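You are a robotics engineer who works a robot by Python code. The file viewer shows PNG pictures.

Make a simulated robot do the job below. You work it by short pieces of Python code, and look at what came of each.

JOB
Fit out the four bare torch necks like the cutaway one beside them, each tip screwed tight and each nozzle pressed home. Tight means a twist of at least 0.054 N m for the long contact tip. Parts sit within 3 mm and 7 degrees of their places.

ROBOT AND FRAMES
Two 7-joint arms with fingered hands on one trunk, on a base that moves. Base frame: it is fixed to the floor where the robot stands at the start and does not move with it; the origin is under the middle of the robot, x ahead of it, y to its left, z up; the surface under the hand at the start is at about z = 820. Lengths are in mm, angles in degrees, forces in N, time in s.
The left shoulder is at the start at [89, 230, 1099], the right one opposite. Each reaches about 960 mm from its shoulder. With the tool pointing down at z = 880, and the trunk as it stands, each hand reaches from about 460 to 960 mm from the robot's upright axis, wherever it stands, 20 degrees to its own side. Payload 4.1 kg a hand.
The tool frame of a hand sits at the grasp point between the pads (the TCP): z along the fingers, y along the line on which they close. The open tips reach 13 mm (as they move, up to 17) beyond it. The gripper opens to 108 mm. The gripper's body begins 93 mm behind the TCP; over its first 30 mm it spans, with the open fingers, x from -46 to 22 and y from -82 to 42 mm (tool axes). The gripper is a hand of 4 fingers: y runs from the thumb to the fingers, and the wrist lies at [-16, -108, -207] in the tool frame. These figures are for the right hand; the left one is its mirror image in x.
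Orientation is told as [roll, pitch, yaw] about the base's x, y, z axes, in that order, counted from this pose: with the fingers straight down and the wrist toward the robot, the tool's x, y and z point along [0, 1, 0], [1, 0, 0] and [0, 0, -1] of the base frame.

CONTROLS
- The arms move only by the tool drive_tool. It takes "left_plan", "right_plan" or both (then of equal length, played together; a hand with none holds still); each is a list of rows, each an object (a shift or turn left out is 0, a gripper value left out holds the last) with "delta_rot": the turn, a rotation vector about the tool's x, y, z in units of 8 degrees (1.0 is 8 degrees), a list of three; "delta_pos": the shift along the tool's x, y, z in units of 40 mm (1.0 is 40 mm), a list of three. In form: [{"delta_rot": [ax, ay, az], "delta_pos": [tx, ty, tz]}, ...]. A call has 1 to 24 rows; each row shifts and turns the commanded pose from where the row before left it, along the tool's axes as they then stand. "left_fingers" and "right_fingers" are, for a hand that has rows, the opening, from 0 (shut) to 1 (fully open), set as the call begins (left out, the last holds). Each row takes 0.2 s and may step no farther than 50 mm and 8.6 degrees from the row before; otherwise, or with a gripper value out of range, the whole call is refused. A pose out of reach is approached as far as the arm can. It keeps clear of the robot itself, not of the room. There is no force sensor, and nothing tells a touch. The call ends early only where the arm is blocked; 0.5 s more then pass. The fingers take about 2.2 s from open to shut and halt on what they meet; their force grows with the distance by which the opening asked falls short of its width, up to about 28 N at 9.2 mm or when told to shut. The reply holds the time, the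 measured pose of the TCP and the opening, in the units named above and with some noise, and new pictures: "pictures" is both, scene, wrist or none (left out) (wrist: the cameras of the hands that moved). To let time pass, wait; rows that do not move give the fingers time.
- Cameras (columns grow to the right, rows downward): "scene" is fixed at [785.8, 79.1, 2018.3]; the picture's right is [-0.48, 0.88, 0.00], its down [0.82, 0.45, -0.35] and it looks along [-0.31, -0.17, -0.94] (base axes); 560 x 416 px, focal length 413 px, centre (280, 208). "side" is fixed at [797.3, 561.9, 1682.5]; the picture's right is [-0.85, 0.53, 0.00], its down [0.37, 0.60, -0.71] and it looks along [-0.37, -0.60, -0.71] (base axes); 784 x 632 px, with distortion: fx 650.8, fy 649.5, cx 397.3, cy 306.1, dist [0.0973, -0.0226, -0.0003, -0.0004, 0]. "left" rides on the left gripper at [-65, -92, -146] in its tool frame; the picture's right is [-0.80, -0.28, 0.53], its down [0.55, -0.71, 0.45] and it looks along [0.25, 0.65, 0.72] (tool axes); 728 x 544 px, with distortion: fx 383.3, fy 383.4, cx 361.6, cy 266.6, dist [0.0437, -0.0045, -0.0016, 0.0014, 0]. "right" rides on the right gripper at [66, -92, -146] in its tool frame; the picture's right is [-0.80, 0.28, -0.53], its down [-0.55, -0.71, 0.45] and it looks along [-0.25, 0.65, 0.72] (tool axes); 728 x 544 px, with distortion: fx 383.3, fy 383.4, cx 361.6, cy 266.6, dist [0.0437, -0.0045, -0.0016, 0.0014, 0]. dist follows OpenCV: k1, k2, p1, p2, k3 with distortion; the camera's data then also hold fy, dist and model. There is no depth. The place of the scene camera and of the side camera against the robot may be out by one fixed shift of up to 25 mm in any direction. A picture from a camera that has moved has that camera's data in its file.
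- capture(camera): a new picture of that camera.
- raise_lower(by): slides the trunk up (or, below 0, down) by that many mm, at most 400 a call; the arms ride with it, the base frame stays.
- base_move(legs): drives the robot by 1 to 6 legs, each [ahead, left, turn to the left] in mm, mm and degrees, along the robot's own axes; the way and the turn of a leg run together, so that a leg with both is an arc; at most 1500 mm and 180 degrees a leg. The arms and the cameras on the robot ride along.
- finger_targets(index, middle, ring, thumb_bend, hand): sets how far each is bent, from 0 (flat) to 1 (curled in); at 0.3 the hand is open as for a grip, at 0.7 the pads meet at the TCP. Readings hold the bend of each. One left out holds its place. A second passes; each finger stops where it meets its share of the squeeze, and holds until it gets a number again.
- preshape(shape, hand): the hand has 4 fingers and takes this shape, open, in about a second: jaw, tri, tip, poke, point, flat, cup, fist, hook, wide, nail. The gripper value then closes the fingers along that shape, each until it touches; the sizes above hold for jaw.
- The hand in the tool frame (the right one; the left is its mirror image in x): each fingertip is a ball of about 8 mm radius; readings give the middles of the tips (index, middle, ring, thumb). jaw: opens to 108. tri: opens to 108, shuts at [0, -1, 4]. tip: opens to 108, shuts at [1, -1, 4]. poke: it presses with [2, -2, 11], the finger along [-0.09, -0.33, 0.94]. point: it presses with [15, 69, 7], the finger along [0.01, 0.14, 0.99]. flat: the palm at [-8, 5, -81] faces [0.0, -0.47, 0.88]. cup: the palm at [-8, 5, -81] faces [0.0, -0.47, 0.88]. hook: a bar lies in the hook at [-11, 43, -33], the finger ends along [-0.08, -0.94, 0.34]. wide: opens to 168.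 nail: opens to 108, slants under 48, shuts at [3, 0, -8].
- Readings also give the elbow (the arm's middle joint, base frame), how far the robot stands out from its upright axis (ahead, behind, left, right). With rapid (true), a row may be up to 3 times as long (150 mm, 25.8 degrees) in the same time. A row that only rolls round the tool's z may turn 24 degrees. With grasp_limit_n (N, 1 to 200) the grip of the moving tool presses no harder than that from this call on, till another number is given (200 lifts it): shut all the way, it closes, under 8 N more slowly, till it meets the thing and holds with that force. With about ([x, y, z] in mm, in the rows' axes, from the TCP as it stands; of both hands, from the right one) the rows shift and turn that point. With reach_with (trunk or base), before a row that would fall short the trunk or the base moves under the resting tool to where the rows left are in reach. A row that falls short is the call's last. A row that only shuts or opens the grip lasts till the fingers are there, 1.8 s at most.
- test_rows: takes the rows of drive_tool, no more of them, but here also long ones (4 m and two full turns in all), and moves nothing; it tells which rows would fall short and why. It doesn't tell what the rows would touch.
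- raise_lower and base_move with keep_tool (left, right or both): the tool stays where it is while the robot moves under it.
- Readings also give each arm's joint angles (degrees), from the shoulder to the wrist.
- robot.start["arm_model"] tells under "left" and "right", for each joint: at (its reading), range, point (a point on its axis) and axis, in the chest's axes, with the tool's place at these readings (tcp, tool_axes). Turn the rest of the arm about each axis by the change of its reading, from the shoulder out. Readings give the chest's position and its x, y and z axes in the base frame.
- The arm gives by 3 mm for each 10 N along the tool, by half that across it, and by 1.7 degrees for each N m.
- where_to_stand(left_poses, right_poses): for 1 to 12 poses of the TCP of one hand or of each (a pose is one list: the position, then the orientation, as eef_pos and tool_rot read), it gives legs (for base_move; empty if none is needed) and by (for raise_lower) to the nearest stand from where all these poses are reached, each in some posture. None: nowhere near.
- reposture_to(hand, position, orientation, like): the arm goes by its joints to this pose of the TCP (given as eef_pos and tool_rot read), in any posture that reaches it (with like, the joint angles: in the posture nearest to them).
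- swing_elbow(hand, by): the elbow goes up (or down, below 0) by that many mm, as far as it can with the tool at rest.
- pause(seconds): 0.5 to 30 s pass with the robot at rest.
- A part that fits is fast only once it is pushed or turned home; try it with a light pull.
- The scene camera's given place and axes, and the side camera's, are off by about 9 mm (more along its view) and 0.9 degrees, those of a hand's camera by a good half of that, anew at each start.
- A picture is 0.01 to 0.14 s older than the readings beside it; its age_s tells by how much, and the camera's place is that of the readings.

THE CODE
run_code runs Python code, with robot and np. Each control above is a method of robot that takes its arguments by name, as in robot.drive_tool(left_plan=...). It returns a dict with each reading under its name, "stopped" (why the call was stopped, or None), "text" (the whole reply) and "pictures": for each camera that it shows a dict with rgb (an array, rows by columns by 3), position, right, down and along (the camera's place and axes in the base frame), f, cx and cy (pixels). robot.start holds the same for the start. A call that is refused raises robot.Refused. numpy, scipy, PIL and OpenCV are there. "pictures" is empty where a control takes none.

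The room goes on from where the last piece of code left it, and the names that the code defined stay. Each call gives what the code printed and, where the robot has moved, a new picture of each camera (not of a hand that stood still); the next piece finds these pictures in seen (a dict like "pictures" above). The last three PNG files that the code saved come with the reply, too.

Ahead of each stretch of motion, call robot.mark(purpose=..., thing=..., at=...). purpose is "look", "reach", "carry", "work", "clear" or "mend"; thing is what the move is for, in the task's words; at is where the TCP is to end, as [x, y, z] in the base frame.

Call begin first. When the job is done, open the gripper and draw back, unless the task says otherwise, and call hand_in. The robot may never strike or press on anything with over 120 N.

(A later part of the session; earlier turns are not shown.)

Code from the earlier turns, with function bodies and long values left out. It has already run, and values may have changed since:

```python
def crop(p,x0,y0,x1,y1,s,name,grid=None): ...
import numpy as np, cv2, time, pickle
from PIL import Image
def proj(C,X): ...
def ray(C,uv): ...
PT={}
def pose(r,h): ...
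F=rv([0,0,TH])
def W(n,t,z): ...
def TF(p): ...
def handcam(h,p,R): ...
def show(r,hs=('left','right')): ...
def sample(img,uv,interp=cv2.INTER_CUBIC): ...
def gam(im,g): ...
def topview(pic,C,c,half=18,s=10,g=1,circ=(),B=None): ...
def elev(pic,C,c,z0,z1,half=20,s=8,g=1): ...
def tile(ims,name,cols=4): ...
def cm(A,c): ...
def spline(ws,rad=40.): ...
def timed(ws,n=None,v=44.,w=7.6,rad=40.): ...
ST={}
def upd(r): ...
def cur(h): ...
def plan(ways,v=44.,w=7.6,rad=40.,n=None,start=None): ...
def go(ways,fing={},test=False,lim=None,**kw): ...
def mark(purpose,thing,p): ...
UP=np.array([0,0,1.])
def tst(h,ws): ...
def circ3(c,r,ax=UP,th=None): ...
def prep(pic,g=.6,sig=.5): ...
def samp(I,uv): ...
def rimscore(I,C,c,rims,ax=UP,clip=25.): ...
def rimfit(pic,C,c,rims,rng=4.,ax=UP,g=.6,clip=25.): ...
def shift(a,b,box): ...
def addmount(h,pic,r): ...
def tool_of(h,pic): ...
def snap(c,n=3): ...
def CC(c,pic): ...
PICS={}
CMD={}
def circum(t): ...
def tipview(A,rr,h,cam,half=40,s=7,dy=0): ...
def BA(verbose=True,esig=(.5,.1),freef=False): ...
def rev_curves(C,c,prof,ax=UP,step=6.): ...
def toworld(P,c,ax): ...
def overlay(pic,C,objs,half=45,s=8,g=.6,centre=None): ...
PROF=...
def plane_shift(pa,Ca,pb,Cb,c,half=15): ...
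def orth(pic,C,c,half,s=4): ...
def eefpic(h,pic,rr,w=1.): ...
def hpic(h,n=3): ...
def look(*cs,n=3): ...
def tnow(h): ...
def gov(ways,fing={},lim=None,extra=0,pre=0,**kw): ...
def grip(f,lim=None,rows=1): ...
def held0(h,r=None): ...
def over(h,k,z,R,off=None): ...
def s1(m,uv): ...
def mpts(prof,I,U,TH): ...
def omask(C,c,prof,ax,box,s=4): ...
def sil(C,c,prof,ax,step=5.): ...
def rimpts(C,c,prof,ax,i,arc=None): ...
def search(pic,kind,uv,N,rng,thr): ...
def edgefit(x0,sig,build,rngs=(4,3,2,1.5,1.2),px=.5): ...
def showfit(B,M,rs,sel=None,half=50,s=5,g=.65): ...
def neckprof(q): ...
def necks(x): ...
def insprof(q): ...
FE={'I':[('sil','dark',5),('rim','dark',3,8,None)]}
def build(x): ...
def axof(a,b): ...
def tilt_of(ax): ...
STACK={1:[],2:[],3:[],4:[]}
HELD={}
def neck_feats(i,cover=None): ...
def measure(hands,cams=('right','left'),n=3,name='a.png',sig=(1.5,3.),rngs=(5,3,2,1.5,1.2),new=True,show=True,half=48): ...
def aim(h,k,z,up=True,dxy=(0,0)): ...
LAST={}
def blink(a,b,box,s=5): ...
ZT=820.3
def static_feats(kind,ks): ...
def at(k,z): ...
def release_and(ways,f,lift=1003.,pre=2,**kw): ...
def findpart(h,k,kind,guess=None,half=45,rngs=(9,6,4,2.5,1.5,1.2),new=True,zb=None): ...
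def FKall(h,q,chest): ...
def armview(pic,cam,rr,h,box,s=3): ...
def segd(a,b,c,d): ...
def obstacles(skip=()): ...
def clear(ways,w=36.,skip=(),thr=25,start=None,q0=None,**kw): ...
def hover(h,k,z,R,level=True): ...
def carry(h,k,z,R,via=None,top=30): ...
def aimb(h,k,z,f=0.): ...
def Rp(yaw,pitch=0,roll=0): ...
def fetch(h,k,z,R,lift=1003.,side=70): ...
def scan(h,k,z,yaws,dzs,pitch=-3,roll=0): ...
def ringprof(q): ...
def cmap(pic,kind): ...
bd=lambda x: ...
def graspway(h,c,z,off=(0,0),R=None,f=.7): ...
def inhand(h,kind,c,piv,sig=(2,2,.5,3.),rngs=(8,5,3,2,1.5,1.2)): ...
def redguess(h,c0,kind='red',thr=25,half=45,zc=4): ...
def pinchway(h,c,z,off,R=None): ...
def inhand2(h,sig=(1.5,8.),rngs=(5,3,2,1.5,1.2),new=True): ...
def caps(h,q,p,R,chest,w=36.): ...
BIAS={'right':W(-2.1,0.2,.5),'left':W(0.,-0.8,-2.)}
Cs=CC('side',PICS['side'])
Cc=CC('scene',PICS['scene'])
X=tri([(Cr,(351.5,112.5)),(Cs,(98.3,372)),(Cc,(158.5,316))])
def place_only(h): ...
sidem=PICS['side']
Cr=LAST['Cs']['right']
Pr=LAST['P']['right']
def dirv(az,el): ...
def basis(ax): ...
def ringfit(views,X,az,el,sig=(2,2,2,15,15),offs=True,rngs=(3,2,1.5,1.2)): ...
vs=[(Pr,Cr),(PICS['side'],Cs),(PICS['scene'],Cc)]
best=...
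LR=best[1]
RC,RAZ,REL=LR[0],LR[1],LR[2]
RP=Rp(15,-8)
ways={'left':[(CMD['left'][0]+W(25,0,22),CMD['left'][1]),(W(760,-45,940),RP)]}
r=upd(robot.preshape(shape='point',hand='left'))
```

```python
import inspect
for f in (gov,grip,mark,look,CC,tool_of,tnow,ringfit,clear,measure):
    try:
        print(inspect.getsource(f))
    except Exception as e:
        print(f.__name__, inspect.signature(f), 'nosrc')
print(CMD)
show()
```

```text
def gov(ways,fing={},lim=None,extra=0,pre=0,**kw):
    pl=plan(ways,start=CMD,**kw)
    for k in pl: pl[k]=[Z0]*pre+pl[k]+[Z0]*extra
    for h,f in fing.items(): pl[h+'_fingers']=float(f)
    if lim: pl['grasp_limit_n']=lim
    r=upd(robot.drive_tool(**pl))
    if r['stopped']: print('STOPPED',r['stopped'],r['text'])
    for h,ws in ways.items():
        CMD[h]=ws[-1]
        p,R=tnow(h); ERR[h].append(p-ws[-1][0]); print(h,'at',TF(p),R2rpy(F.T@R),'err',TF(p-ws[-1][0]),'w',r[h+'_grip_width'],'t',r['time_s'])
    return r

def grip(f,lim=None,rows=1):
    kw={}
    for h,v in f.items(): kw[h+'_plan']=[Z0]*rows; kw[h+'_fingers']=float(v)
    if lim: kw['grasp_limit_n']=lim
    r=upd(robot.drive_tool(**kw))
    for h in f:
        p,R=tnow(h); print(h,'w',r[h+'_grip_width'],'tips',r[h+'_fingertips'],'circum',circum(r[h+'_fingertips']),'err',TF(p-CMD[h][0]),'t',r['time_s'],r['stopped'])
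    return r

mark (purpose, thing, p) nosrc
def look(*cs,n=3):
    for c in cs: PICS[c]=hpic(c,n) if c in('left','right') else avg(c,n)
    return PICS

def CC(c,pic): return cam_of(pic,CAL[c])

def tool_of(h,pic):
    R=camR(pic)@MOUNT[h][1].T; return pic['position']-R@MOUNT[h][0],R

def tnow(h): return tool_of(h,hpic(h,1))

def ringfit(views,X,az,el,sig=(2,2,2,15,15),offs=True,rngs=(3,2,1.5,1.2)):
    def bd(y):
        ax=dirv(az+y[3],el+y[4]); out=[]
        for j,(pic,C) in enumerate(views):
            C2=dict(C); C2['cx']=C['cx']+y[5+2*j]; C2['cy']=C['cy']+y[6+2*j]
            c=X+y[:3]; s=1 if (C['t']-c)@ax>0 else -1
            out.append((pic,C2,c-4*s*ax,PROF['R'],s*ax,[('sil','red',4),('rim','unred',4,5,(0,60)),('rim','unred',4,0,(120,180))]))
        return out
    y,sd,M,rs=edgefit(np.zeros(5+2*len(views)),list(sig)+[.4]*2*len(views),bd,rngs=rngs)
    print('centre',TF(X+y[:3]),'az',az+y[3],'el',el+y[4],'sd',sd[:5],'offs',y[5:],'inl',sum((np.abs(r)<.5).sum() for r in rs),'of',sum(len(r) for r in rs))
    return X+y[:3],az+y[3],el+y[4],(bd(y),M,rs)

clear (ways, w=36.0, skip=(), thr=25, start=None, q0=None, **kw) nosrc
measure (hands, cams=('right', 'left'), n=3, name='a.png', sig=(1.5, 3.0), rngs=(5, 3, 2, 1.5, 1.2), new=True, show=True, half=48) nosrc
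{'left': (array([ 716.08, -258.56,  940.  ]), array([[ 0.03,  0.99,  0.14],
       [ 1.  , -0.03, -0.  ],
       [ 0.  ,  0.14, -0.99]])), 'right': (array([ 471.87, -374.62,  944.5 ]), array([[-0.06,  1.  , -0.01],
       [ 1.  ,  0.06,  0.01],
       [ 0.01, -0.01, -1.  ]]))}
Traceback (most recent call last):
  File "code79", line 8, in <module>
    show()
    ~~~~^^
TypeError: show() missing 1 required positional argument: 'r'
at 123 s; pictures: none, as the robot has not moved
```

```python
print(ST['r']['text'][:3000])
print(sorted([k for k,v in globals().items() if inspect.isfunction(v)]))
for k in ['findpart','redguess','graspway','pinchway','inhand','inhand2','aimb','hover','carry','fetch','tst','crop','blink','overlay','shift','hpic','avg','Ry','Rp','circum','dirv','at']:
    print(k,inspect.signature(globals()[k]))
print(PROF); print(FE); print(BIAS); print({k:TF(v) for k,v in PT.items()})
look('left','side','scene','right')
Image.fromarray(PICS['left']['rgb']).save('a.png'); Image.fromarray(PICS['side']['rgb']).save('b.png'); Image.fromarray(PICS['right']['rgb']).save('c.png')
```

```text
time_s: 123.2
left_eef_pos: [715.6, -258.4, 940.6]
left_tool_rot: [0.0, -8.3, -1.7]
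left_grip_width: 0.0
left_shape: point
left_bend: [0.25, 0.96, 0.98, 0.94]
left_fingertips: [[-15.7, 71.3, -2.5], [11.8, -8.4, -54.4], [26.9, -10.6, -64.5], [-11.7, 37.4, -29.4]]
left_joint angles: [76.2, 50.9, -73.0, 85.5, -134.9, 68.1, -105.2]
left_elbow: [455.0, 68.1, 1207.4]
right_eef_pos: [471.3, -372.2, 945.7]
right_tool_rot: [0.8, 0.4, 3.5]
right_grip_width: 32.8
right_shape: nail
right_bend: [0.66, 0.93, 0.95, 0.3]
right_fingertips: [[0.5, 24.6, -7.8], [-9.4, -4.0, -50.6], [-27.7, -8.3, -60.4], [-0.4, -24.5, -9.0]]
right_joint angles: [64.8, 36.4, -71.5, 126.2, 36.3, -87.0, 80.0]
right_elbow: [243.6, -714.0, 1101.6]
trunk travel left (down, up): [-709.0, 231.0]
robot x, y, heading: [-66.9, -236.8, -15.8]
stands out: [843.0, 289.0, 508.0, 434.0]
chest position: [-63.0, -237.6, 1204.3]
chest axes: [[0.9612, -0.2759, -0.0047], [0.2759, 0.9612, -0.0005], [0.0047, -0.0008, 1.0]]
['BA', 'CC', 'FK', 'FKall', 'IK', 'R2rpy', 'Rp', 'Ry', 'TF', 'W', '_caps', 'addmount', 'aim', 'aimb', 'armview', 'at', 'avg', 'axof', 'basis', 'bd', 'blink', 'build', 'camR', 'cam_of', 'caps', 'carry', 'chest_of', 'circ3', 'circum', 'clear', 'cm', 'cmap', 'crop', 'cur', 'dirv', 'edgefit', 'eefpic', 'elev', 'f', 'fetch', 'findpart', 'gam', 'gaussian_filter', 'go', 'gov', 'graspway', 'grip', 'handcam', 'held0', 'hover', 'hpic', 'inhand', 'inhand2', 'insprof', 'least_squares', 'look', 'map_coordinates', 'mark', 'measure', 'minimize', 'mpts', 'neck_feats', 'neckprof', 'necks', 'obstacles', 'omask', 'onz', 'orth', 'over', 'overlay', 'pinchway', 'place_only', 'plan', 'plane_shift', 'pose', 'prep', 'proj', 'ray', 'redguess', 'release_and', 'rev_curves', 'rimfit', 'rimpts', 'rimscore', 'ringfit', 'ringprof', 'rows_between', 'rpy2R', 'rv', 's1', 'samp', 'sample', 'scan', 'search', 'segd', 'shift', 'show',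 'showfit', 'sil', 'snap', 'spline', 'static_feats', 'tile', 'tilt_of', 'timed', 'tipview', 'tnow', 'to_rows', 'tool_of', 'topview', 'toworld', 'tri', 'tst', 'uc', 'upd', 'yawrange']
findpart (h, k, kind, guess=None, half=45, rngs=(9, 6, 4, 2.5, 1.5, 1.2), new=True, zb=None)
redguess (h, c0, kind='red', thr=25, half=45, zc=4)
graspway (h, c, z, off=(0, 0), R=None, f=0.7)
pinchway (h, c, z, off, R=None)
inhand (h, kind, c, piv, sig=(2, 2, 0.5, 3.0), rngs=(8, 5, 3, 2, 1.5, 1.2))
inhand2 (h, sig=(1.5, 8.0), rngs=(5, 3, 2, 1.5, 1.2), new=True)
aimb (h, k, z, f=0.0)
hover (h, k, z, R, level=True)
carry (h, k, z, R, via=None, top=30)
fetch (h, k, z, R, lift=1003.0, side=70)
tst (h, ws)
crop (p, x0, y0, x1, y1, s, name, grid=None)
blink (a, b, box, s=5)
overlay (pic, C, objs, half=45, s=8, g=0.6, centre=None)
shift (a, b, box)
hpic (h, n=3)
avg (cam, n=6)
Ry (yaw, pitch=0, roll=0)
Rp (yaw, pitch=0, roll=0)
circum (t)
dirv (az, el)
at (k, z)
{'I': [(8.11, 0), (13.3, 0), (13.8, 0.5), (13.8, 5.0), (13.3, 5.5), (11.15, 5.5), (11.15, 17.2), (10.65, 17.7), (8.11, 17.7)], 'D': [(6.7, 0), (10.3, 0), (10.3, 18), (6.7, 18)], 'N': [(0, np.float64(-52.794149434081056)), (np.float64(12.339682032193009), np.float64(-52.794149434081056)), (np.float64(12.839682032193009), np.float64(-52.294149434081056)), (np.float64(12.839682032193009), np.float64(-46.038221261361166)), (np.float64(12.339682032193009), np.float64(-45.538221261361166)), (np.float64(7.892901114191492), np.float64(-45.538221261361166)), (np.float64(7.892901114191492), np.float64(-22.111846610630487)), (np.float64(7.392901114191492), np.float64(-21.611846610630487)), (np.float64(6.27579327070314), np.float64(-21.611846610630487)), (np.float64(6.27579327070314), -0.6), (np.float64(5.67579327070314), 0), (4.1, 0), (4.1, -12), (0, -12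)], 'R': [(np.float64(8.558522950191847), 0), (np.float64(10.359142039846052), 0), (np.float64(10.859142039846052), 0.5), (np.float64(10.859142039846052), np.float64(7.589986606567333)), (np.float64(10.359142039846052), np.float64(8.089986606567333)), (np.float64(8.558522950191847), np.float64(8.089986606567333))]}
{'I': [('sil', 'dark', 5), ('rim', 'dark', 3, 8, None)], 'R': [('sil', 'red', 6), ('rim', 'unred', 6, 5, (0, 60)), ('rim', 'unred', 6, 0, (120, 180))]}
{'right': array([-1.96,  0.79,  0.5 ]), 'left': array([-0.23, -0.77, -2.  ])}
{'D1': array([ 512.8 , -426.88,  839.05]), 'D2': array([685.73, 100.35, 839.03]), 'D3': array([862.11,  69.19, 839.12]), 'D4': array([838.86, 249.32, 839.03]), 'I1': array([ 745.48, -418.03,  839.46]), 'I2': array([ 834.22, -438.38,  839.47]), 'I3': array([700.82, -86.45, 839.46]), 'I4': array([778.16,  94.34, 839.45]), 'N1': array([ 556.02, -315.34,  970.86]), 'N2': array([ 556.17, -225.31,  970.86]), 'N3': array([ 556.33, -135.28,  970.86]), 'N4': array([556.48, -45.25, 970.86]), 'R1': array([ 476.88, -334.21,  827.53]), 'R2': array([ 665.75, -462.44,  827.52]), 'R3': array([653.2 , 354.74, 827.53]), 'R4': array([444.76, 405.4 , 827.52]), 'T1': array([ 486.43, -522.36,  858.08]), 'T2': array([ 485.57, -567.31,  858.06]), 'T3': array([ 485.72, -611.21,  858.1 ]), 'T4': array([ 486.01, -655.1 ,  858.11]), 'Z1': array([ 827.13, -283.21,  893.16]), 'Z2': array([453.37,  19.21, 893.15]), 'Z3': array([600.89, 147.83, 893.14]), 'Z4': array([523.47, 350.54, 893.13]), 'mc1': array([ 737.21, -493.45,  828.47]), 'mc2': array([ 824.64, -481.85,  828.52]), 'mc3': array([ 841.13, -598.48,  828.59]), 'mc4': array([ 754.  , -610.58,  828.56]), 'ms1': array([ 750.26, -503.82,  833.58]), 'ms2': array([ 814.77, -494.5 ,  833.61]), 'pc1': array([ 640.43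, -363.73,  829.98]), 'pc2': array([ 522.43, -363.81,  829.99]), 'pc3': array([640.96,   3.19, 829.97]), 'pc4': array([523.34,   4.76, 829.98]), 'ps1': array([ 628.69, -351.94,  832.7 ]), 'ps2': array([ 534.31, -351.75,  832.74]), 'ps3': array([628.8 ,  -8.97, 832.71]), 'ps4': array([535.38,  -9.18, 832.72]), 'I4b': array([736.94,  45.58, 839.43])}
at 123 s; pictures: a.png, b.png, c.png
```

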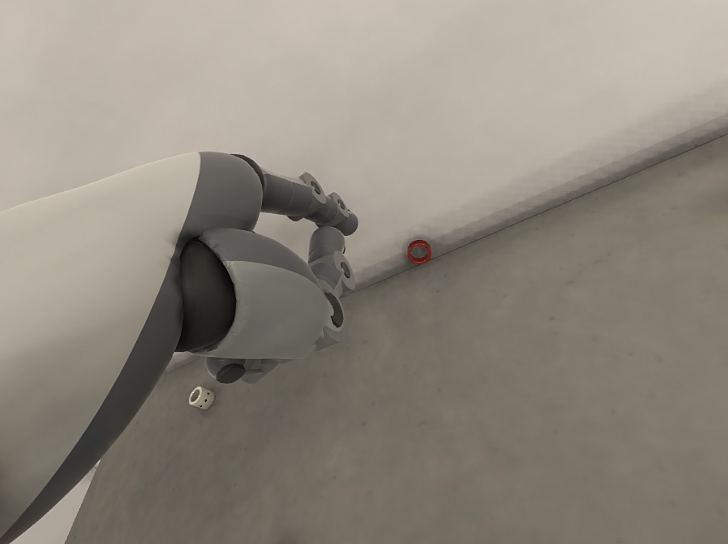

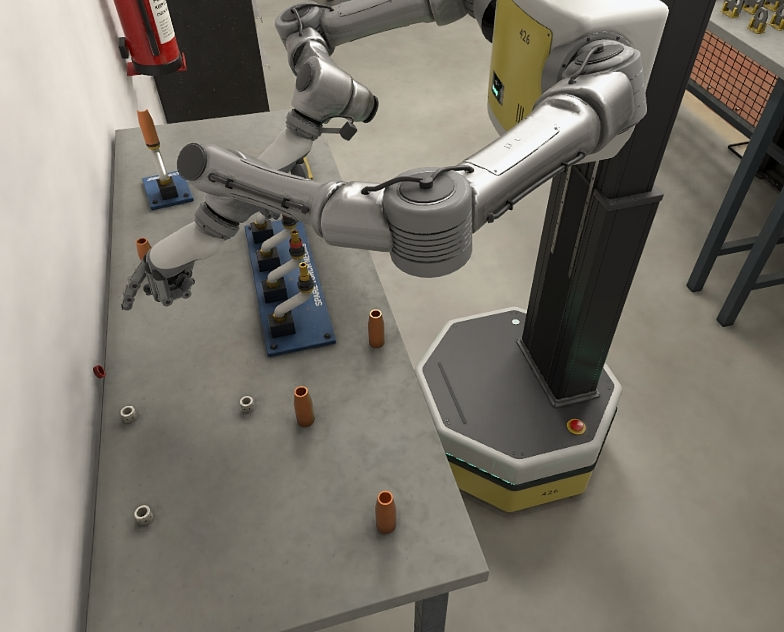

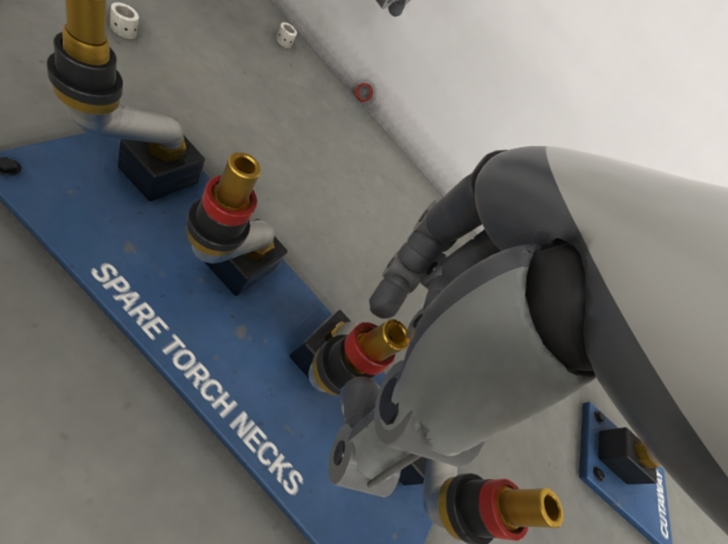

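```python
BALL=np.array([-15.7,71.3,-2.5])
def ballway(n,t,z,R=None): 
    R=RP if R is None else R
    return (W(n,t,z)-R@BALL,R)
w1=ballway(900,-32.3,866)
print(TF(w1[0]))
clear({'left':[w1]},v=30)
print(robot.test_rows(**plan({'left':[w1,ballway(906,-32.3,847)]},start=CMD,v=30))['text'])
```

```text
[828.07 -35.32 853.6 ]
6 rows; end q {'left': [72.0, 40.0, -74.0, 62.0, -136.0, 55.0, -113.0]} near: {}
every row is in reach
left fingertips at the last pose, as now bent (base frame): [[862.0, -288.0, 848.0], [775.0, -260.0, 889.0], [772.0, -243.0, 897.0], [824.0, -284.0, 871.0]]
at 123 s; pictures: scene, side
```

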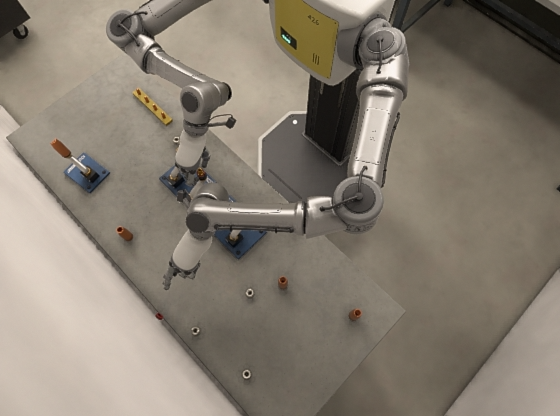

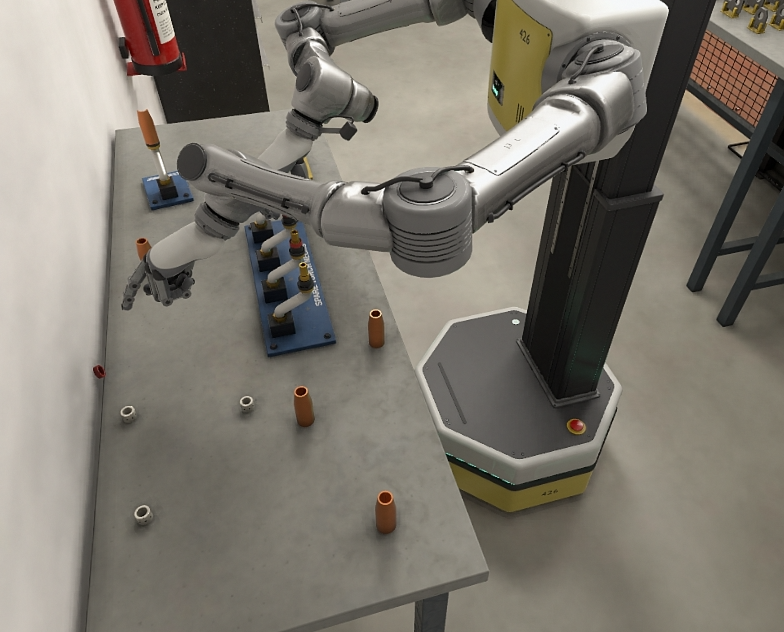

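```python
mark('mend','red ring that fell by the wall',ballway(906,-32.3,848)[0])
r=gov({'left':[w1]},v=28)
look('left','right','side',n=4)
views=[(PICS[c],CC(c,PICS[c])) for c in('left','right','side')]
p,R=tool_of('left',PICS['left']); b=p+R@np.array(r['left_fingertips'][0]); print('ball',TF(b),r['left_fingertips'][0])
X,az,el,fit=ringfit(views,RC,RAZ,REL)
sph=[(7.7*np.sin(a),-7.7*np.cos(a)) for a in np.radians(np.arange(0,181,15))]
ims=[overlay(pic,C,[(X-4*dirv(az,el),PROF['R'],dirv(az,el)),(b,sph,UP)],half=hf,s=int(560/2/hf),g=.7,centre=proj(C,(X+b)/2)) for (pic,C),hf in zip(views,(56,35,28))]
tile(ims,'a.png',3)
```

```text
left at [829.77 -35.65 854.01] [ 0.07 -8.28 14.86] err [ 1.69 -0.33  0.4 ] w 0.0 t 125.0
ball [898.28 -32.47 864.15] [-14.5, 67.8, -0.4]
centre [909.27 -31.67 831.26] az 184.95195024630323 el 16.997412265987645 sd [0.43 0.23 0.37 0.57 0.5 ] offs [ 0.15 -0.64 -1.38 -0.13  0.22 -0.49] inl 382 of 422
at 125 s; pictures: scene, left, side, a.png
```

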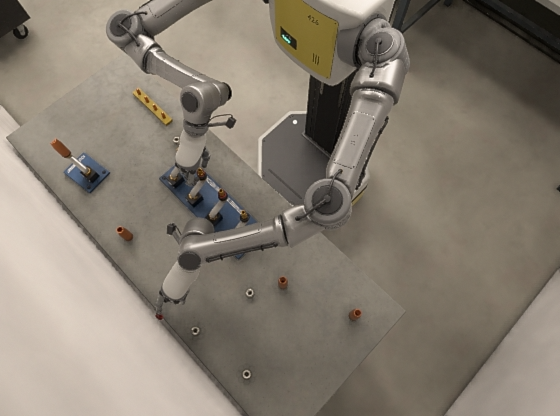

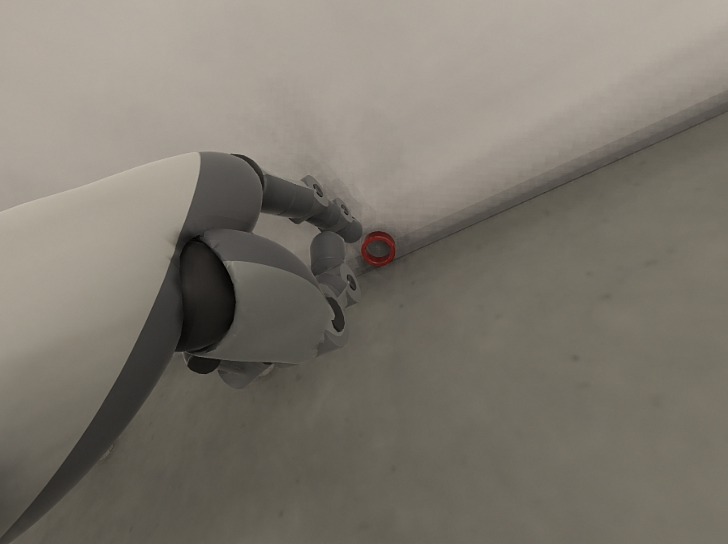

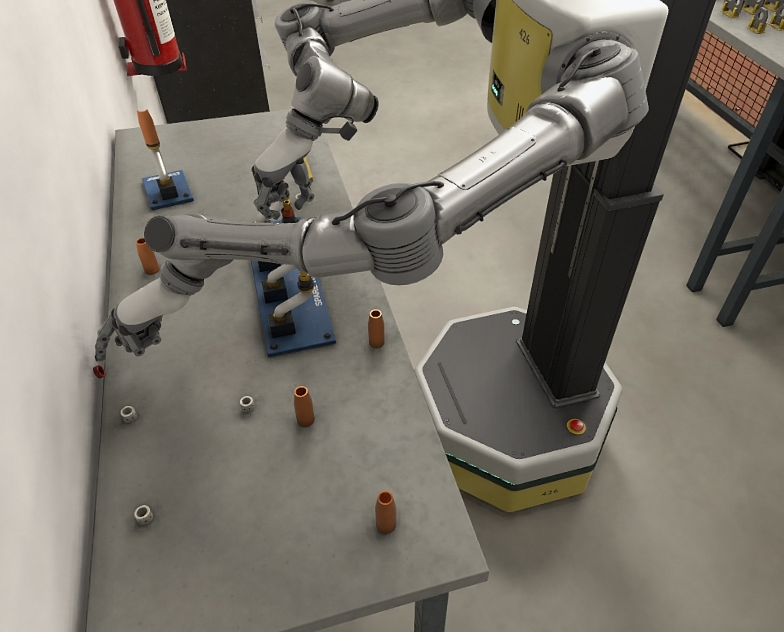

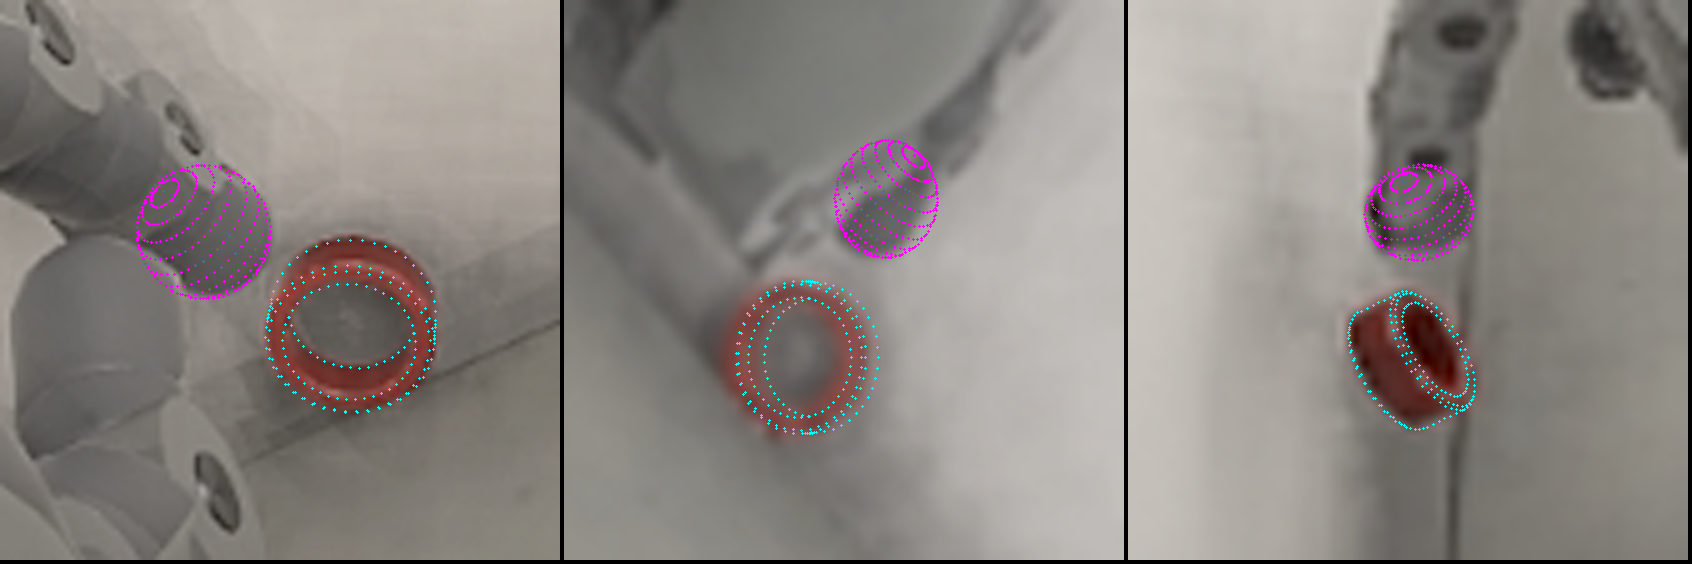

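```python
def ballring(views,X,az,el,b,rb=7.7,name='a.png',hfs=(56,35,28),zc=1.):
    sph=lambda r:[(r*np.sin(a),-r*np.cos(a)) for a in np.radians(np.arange(0,181,7.5))]
    def bd(y):
        ax=dirv(az+y[3],el+y[4]); out=[]
        for j,(pic,C) in enumerate(views):
            C2=dict(C); C2['cx']=C['cx']+y[9+2*j]; C2['cy']=C['cy']+y[10+2*j]
            c=X+y[:3]; s=1 if (C['t']-c)@ax>0 else -1
            out.append((pic,C2,c-4*s*ax,PROF['R'],s*ax,[('sil','red',4),('rim','unred',4,5,(0,60)),('rim','unred',4,0,(120,180))]))
            out.append((pic,C2,b+y[5:8],sph(rb+y[8]),UP,[('sil','dark',6,-9,zc)]))
        return out
    y,sd,M,rs=edgefit(np.zeros(9+2*len(views)),[2,2,2,15,15,.7,.7,.7,.2]+[.4,.4]+[1.5,1.5]*(len(views)-1),bd,rngs=(4,3,2,1.5,1.2))
    c=X+y[:3]; B=b+y[5:8]; a=dirv(az+y[3],el+y[4]); u=UP-a*(UP@a); u/=np.linalg.norm(u)
    print('ring',TF(c),'az,el',az+y[3],el+y[4],'ball',TF(B),'r',rb+y[8],'offs',y[9:],'sd',sd[:9]); print('top front edge',TF(c+4*a+10.85*u),'top back',TF(c-4*a+10.85*u),'bottom front',TF(c+4*a-10.85*u),'ball-edge',TF(B-(c+4*a+10.85*u)))
    O=bd(y); ims=[]
    for j,(pic,C) in enumerate(views):
        hf=hfs[j]; s=int(560/2/hf); cen=proj(C,(c+B)/2); c0=np.round(cen).astype(int); x0,y0=c0-hf
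        im=np.ascontiguousarray(gam(crop(pic,x0,y0,x0+2*hf,y0+2*hf,s,None),.7))
        for m,r_ in zip(M,rs):
            if m[0]//2==j:
                for uu,e in zip(m[5],r_): cv2.circle(im,(int(round((uu[0]-x0+.5)*s-.5)),int(round((uu[1]-y0+.5)*s-.5))),1,(0,255,0) if abs(e)<.6 else (255,0,255),-1)
        ims.append(im)
    tile(ims,name,3)
    return c,az+y[3],el+y[4],B
X2,az2,el2,B2=ballring(views,X,az,el,b)
print(TF(X2-B2))
```

```text
ring [909.89 -31.66 831.09] az,el 184.92826582671003 17.120326970332513 ball [898.52 -32.7  863.75] r 7.466189851319071 offs [ 0.08 -0.1  -1.57 -0.27  0.57 -0.71] sd [0.45 0.26 0.39 0.58 0.49 0.44 0.24 0.35 0.08]
top front edge [909.26 -31.71 842.64] top back [916.88 -31.06 840.28] bottom front [902.89 -32.26 821.9 ] ball-edge [-10.74  -0.99  21.11]
[ 11.37   1.04 -32.66]
at 125 s; pictures: a.png
```

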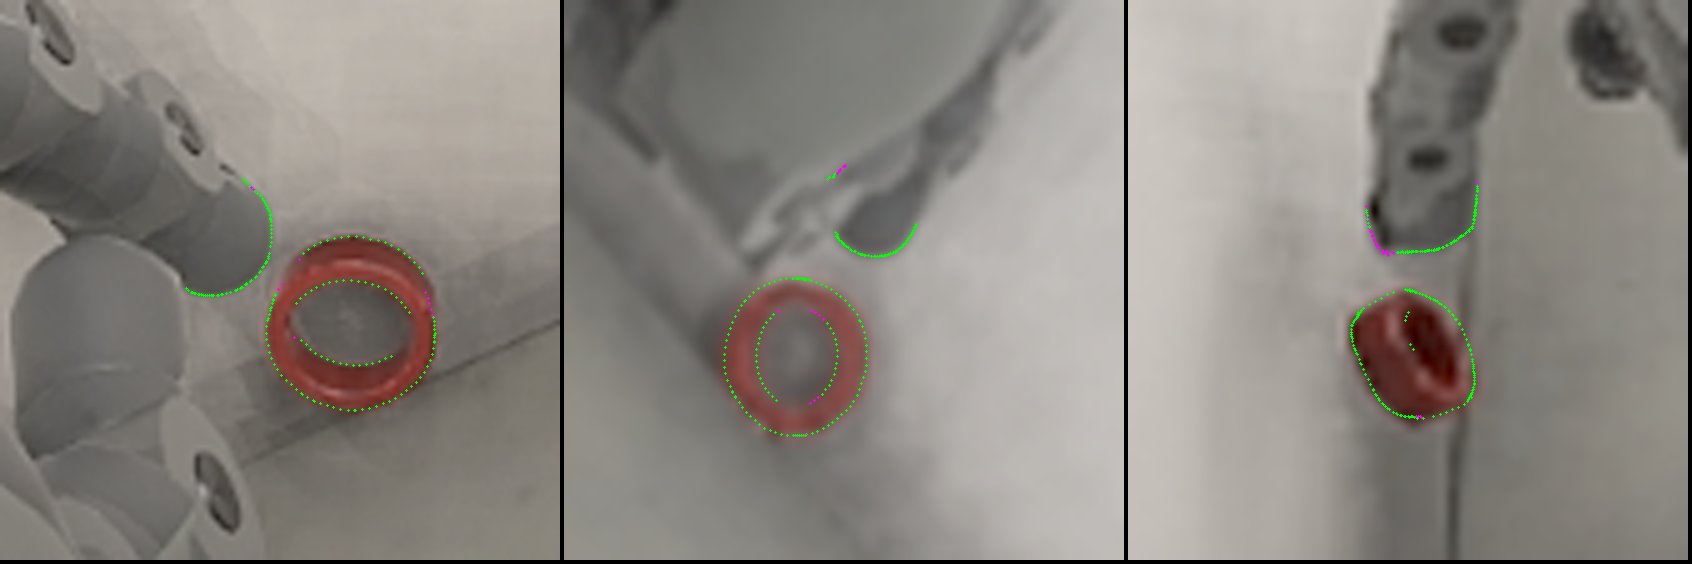

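```python
def ont(C,uv,t):
    d=TF(ray(C,uv)); o=TF(C['t']); return o+d*((t-o[1])/d[1])
pic,C=views[2]; C2=dict(C); C2['cx']+=.57; C2['cy']-=.71
cen=np.round(proj(C,(X2+B2)/2)).astype(int); x0,y0=cen-28
for nm,(u,v) in dict(nailtip=(1385,251),nailtop=(1370,205),back=(1372,95),front=(1477,200)).items():
    uv=np.array([x0+(u-1128+.5)/10-.5,y0+(v+.5)/10-.5])
    print(nm,[ont(C2,uv,t)-TF(B2) for t in(-32.7-4,-32.7,-32.7+4)])
# rectified view on the plane t=-32 (n to the right, z up)
def sideplane(pic,C,t,n0,n1,z0,z1,s=10,g=.7):
    U,V=np.meshgrid(n0+(np.arange(int((n1-n0)*s))+.5)/s,z1-(np.arange(int((z1-z0)*s))+.5)/s)
    Xw=U[...,None]*F[:,0]+t*F[:,1]+V[...,None]*UP
    im=np.ascontiguousarray(gam(sample(pic['rgb'],proj(C,Xw)),g))
    for n in range(int(n0)//5*5+5,int(n1),5):
        cv2.line(im,(int((n-n0)*s),0),(int((n-n0)*s),10),(0,255,0),1)
        if n%10==0: cv2.putText(im,str(n),(int((n-n0)*s)-12,22),0,.4,(0,255,0),1)
    for z in range(int(z0)//5*5+5,int(z1),5):
        cv2.line(im,(0,int((z1-z)*s)),(8,int((z1-z)*s)),(0,255,0),1)
        if z%10==0: cv2.putText(im,str(z),(10,int((z1-z)*s)+4),0,.4,(0,255,0),1)
    return im
tile([sideplane(pic,C2,-32.3,865,930,805,905,s=8)],'a.png',1)
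print(ST['r']['left_bend'])
```

```text
nailtip [array([  9.77,  -4.  , -12.59]), array([ 8.34,  0.  , -8.51]), array([ 6.91,  4.  , -4.43])]
nailtop [array([ 8.61, -4.  , -1.49]), array([7.19, 0.  , 2.53]), array([5.76, 4.  , 6.56])]
back [array([ 0.84, -4.  , 22.84]), array([-0.54,  0.  , 26.75]), array([-1.93,  4.  , 30.65])]
front [array([-6.27, -4.  , -5.06]), array([-7.62,  0.  , -1.01]), array([-8.97,  4.  ,  3.03])]
[0.27, 0.98, 1.0, 0.99]
at 125 s; pictures: a.png
```

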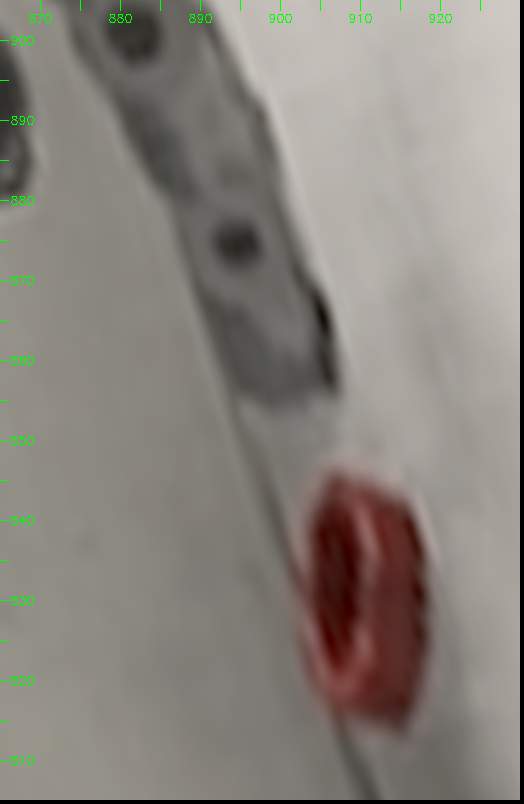

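```python
def rel(h,d): return (CMD[h][0]+W(*d),CMD[h][1])
def brview(X,az,el,name='a.png'):
    look('left','right','side',n=4)
    vs=[(PICS[c],CC(c,PICS[c])) for c in('left','right','side')]
    p,R=tool_of('left',PICS['left']); b=p+R@np.array(ST['r']['left_fingertips'][0]); print('ball FK',TF(b),ST['r']['left_fingertips'][0])
    out=ballring(vs,X,az,el,b,rb=7.5,name=name)
    tile([sideplane(*vs[2],-32.3,865,930,805,880,s=8)],'b.png',1)
    return out
r=gov({'left':[rel('left',(8.4,1.0,-10.3))]},v=8)
X3,az3,el3,B3=brview(X2,az2,el2)
```

```text
left at [838.8  -36.67 842.73] [ 0.15 -8.28 14.75] err [ 2.32 -2.35 -0.57] w 0.0 t 125.8
ball FK [907.32 -33.63 852.84] [-14.5, 67.8, -0.4]
ring [909.21 -32.53 831.  ] az,el 184.82799691707552 16.609138183502928 ball [907.96 -33.81 852.84] r 7.668445888244518 offs [ 0.07 -0.12 -1.84 -1.    0.25 -0.14] sd [0.45 0.25 0.39 0.55 0.53 0.43 0.25 0.39 0.1 ]
top front edge [908.48 -32.59 842.54] top back [916.12 -31.95 840.26] bottom front [902.3  -33.11 821.75] ball-edge [-0.52 -1.21 10.3 ]
at 126 s; pictures: scene, left, side, a.png, b.png
```

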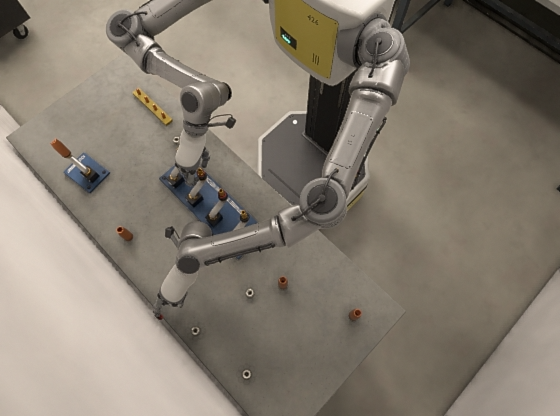

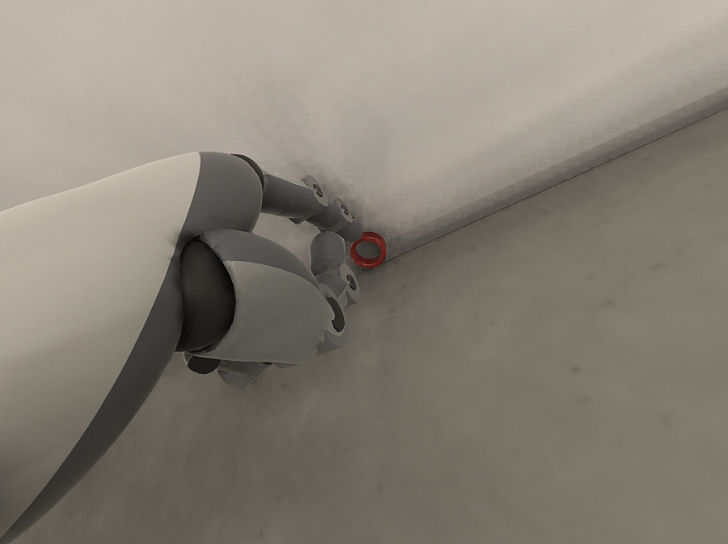

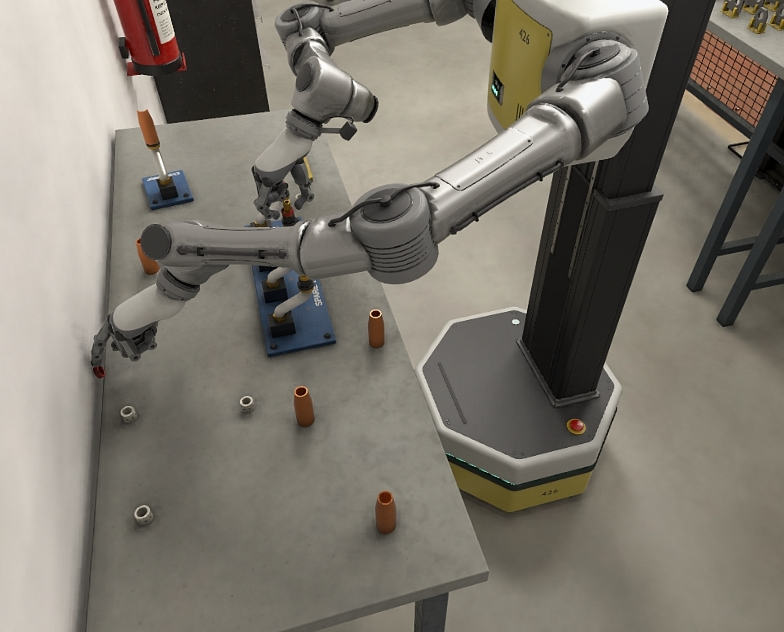

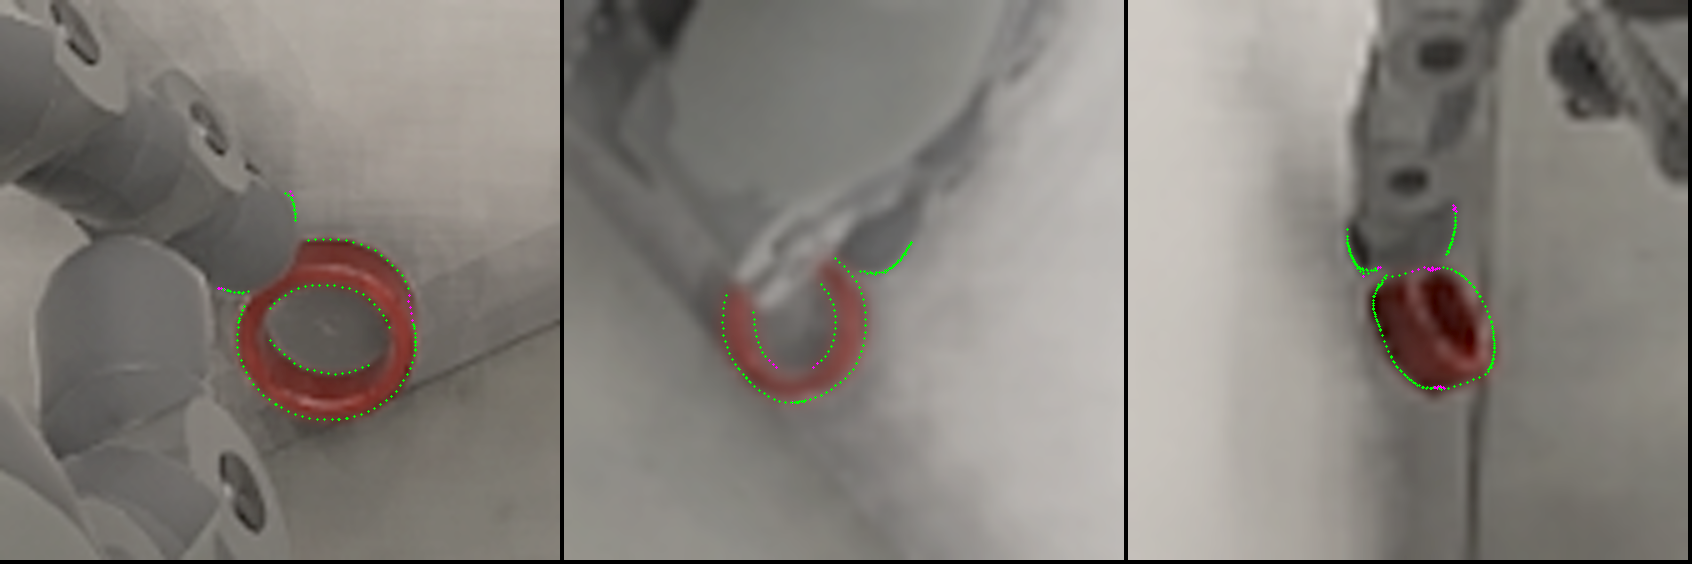

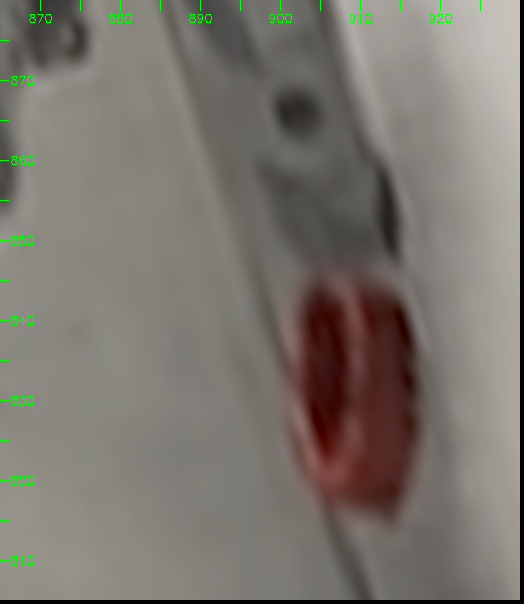

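```python
PB={c:PICS[c] for c in PICS}
r=gov({'left':[rel('left',(-0.6,1.2,-4.0))]},v=2.5)
X4,az4,el4,B4=brview(X3,az3,el3)
```

```text
left at [837.54 -33.91 837.87] [ 0.15 -8.26 14.81] err [ 1.66 -0.79 -1.44] w 0.0 t 126.5
ball FK [906.06 -30.8  847.97] [-14.5, 67.8, -0.4]
ring [909.29 -31.12 829.1 ] az,el 184.853665144016 17.979477275803756 ball [906.39 -30.9  848.71] r 7.687239580199076 offs [-0.03 -0.03 -0.39 -1.29 -0.26 -1.87] sd [0.47 0.25 0.41 0.57 0.56 0.46 0.3  0.46 0.12]
top front edge [908.84 -31.16 840.65] top back [916.42 -30.52 838.18] bottom front [902.17 -31.73 820.01] ball-edge [-2.45  0.26  8.05]
at 127 s; pictures: scene, left, side, a.png, b.png
```

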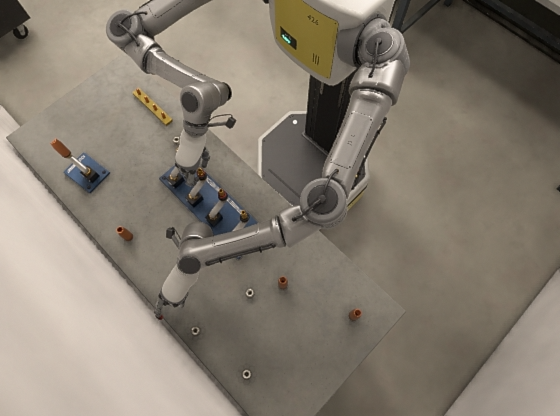

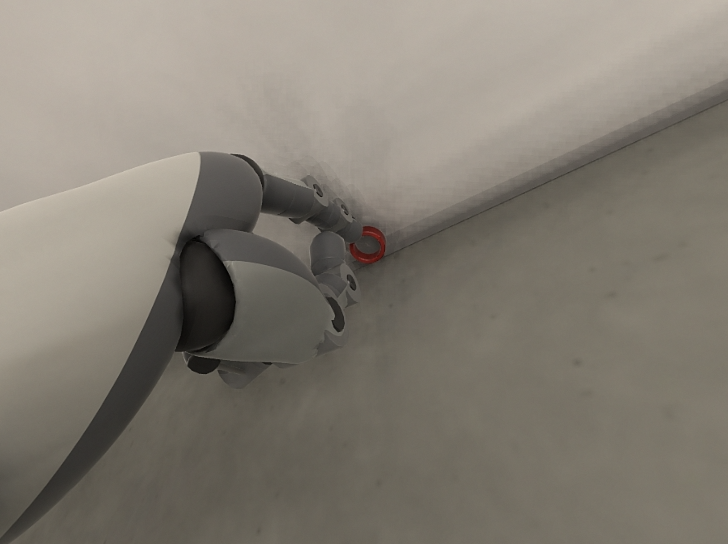

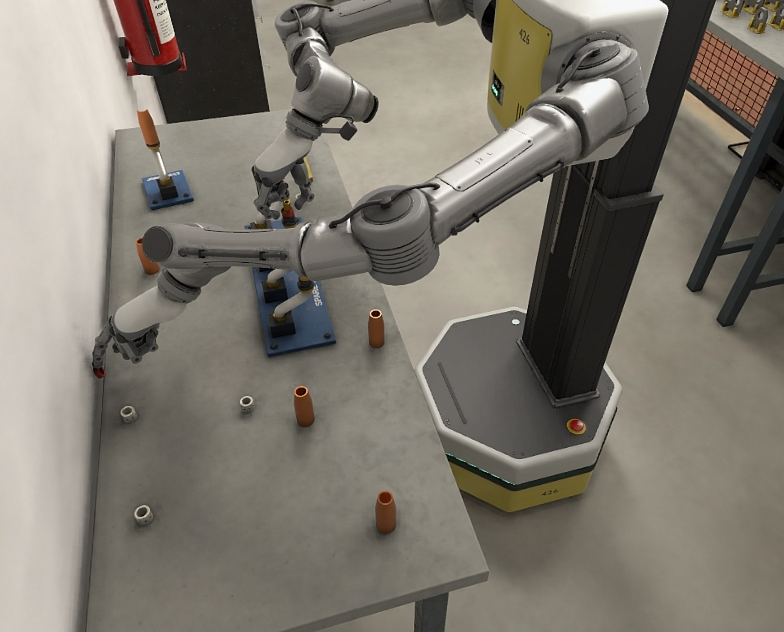

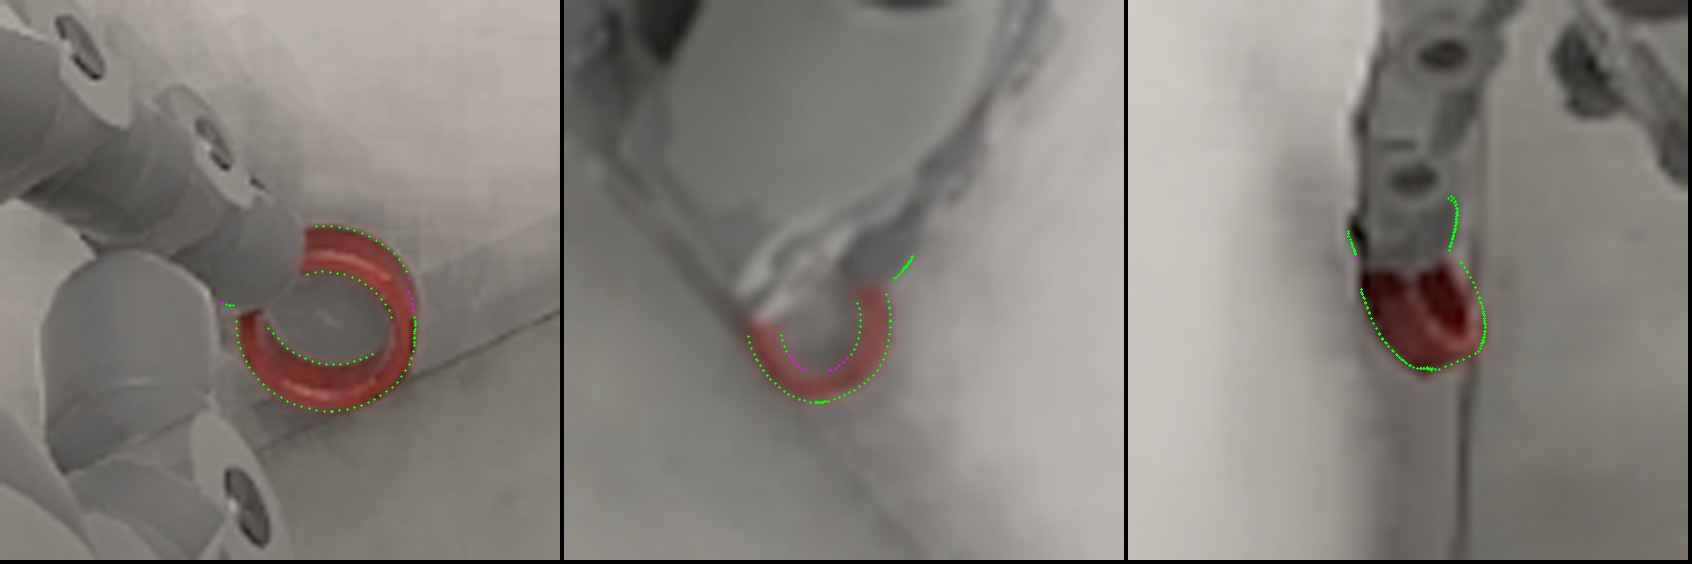

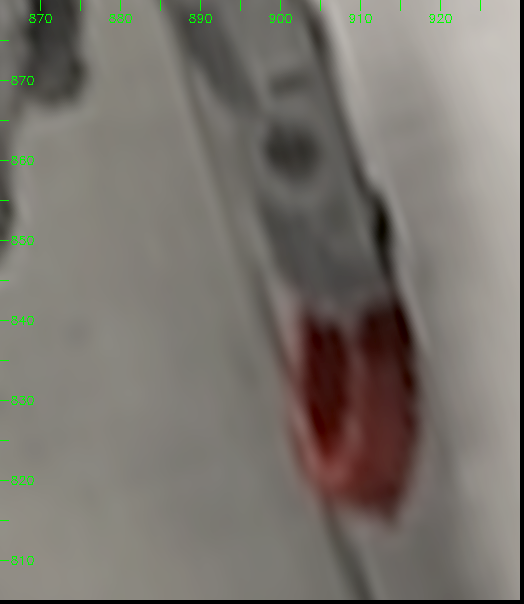

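```python
PB2={c:PICS[c] for c in PICS}
r=gov({'left':[rel('left',(0,0,-0.8)),rel('left',(-6,0,-0.8))]},v=2.0,rad=.3)
X5,az5,el5,B5=brview(X4+W(-2,0,0),az4,el4-10)
```

```text
left at [832.09 -34.62 839.43] [ 0.16 -8.29 14.86] err [ 2.22 -1.5   0.93] w 0.0 t 128.0
ball FK [900.61 -31.45 849.56] [-14.5, 67.8, -0.4]
ring [909.53 -31.01 830.88] az,el 185.27321057842968 16.893353689931995 ball [900.79 -32.24 849.53] r 7.610160216226291 offs [ 0.09 -0.14 -1.09 -0.07  0.34 -1.02] sd [0.48 0.25 0.41 0.66 0.6  0.48 0.33 0.42 0.16]
top front edge [908.86 -31.08 842.42] top back [916.48 -30.37 840.1 ] bottom front [902.58 -31.66 821.66] ball-edge [-8.06 -1.16  7.11]
at 128 s; pictures: scene, left, side, a.png, b.png
```

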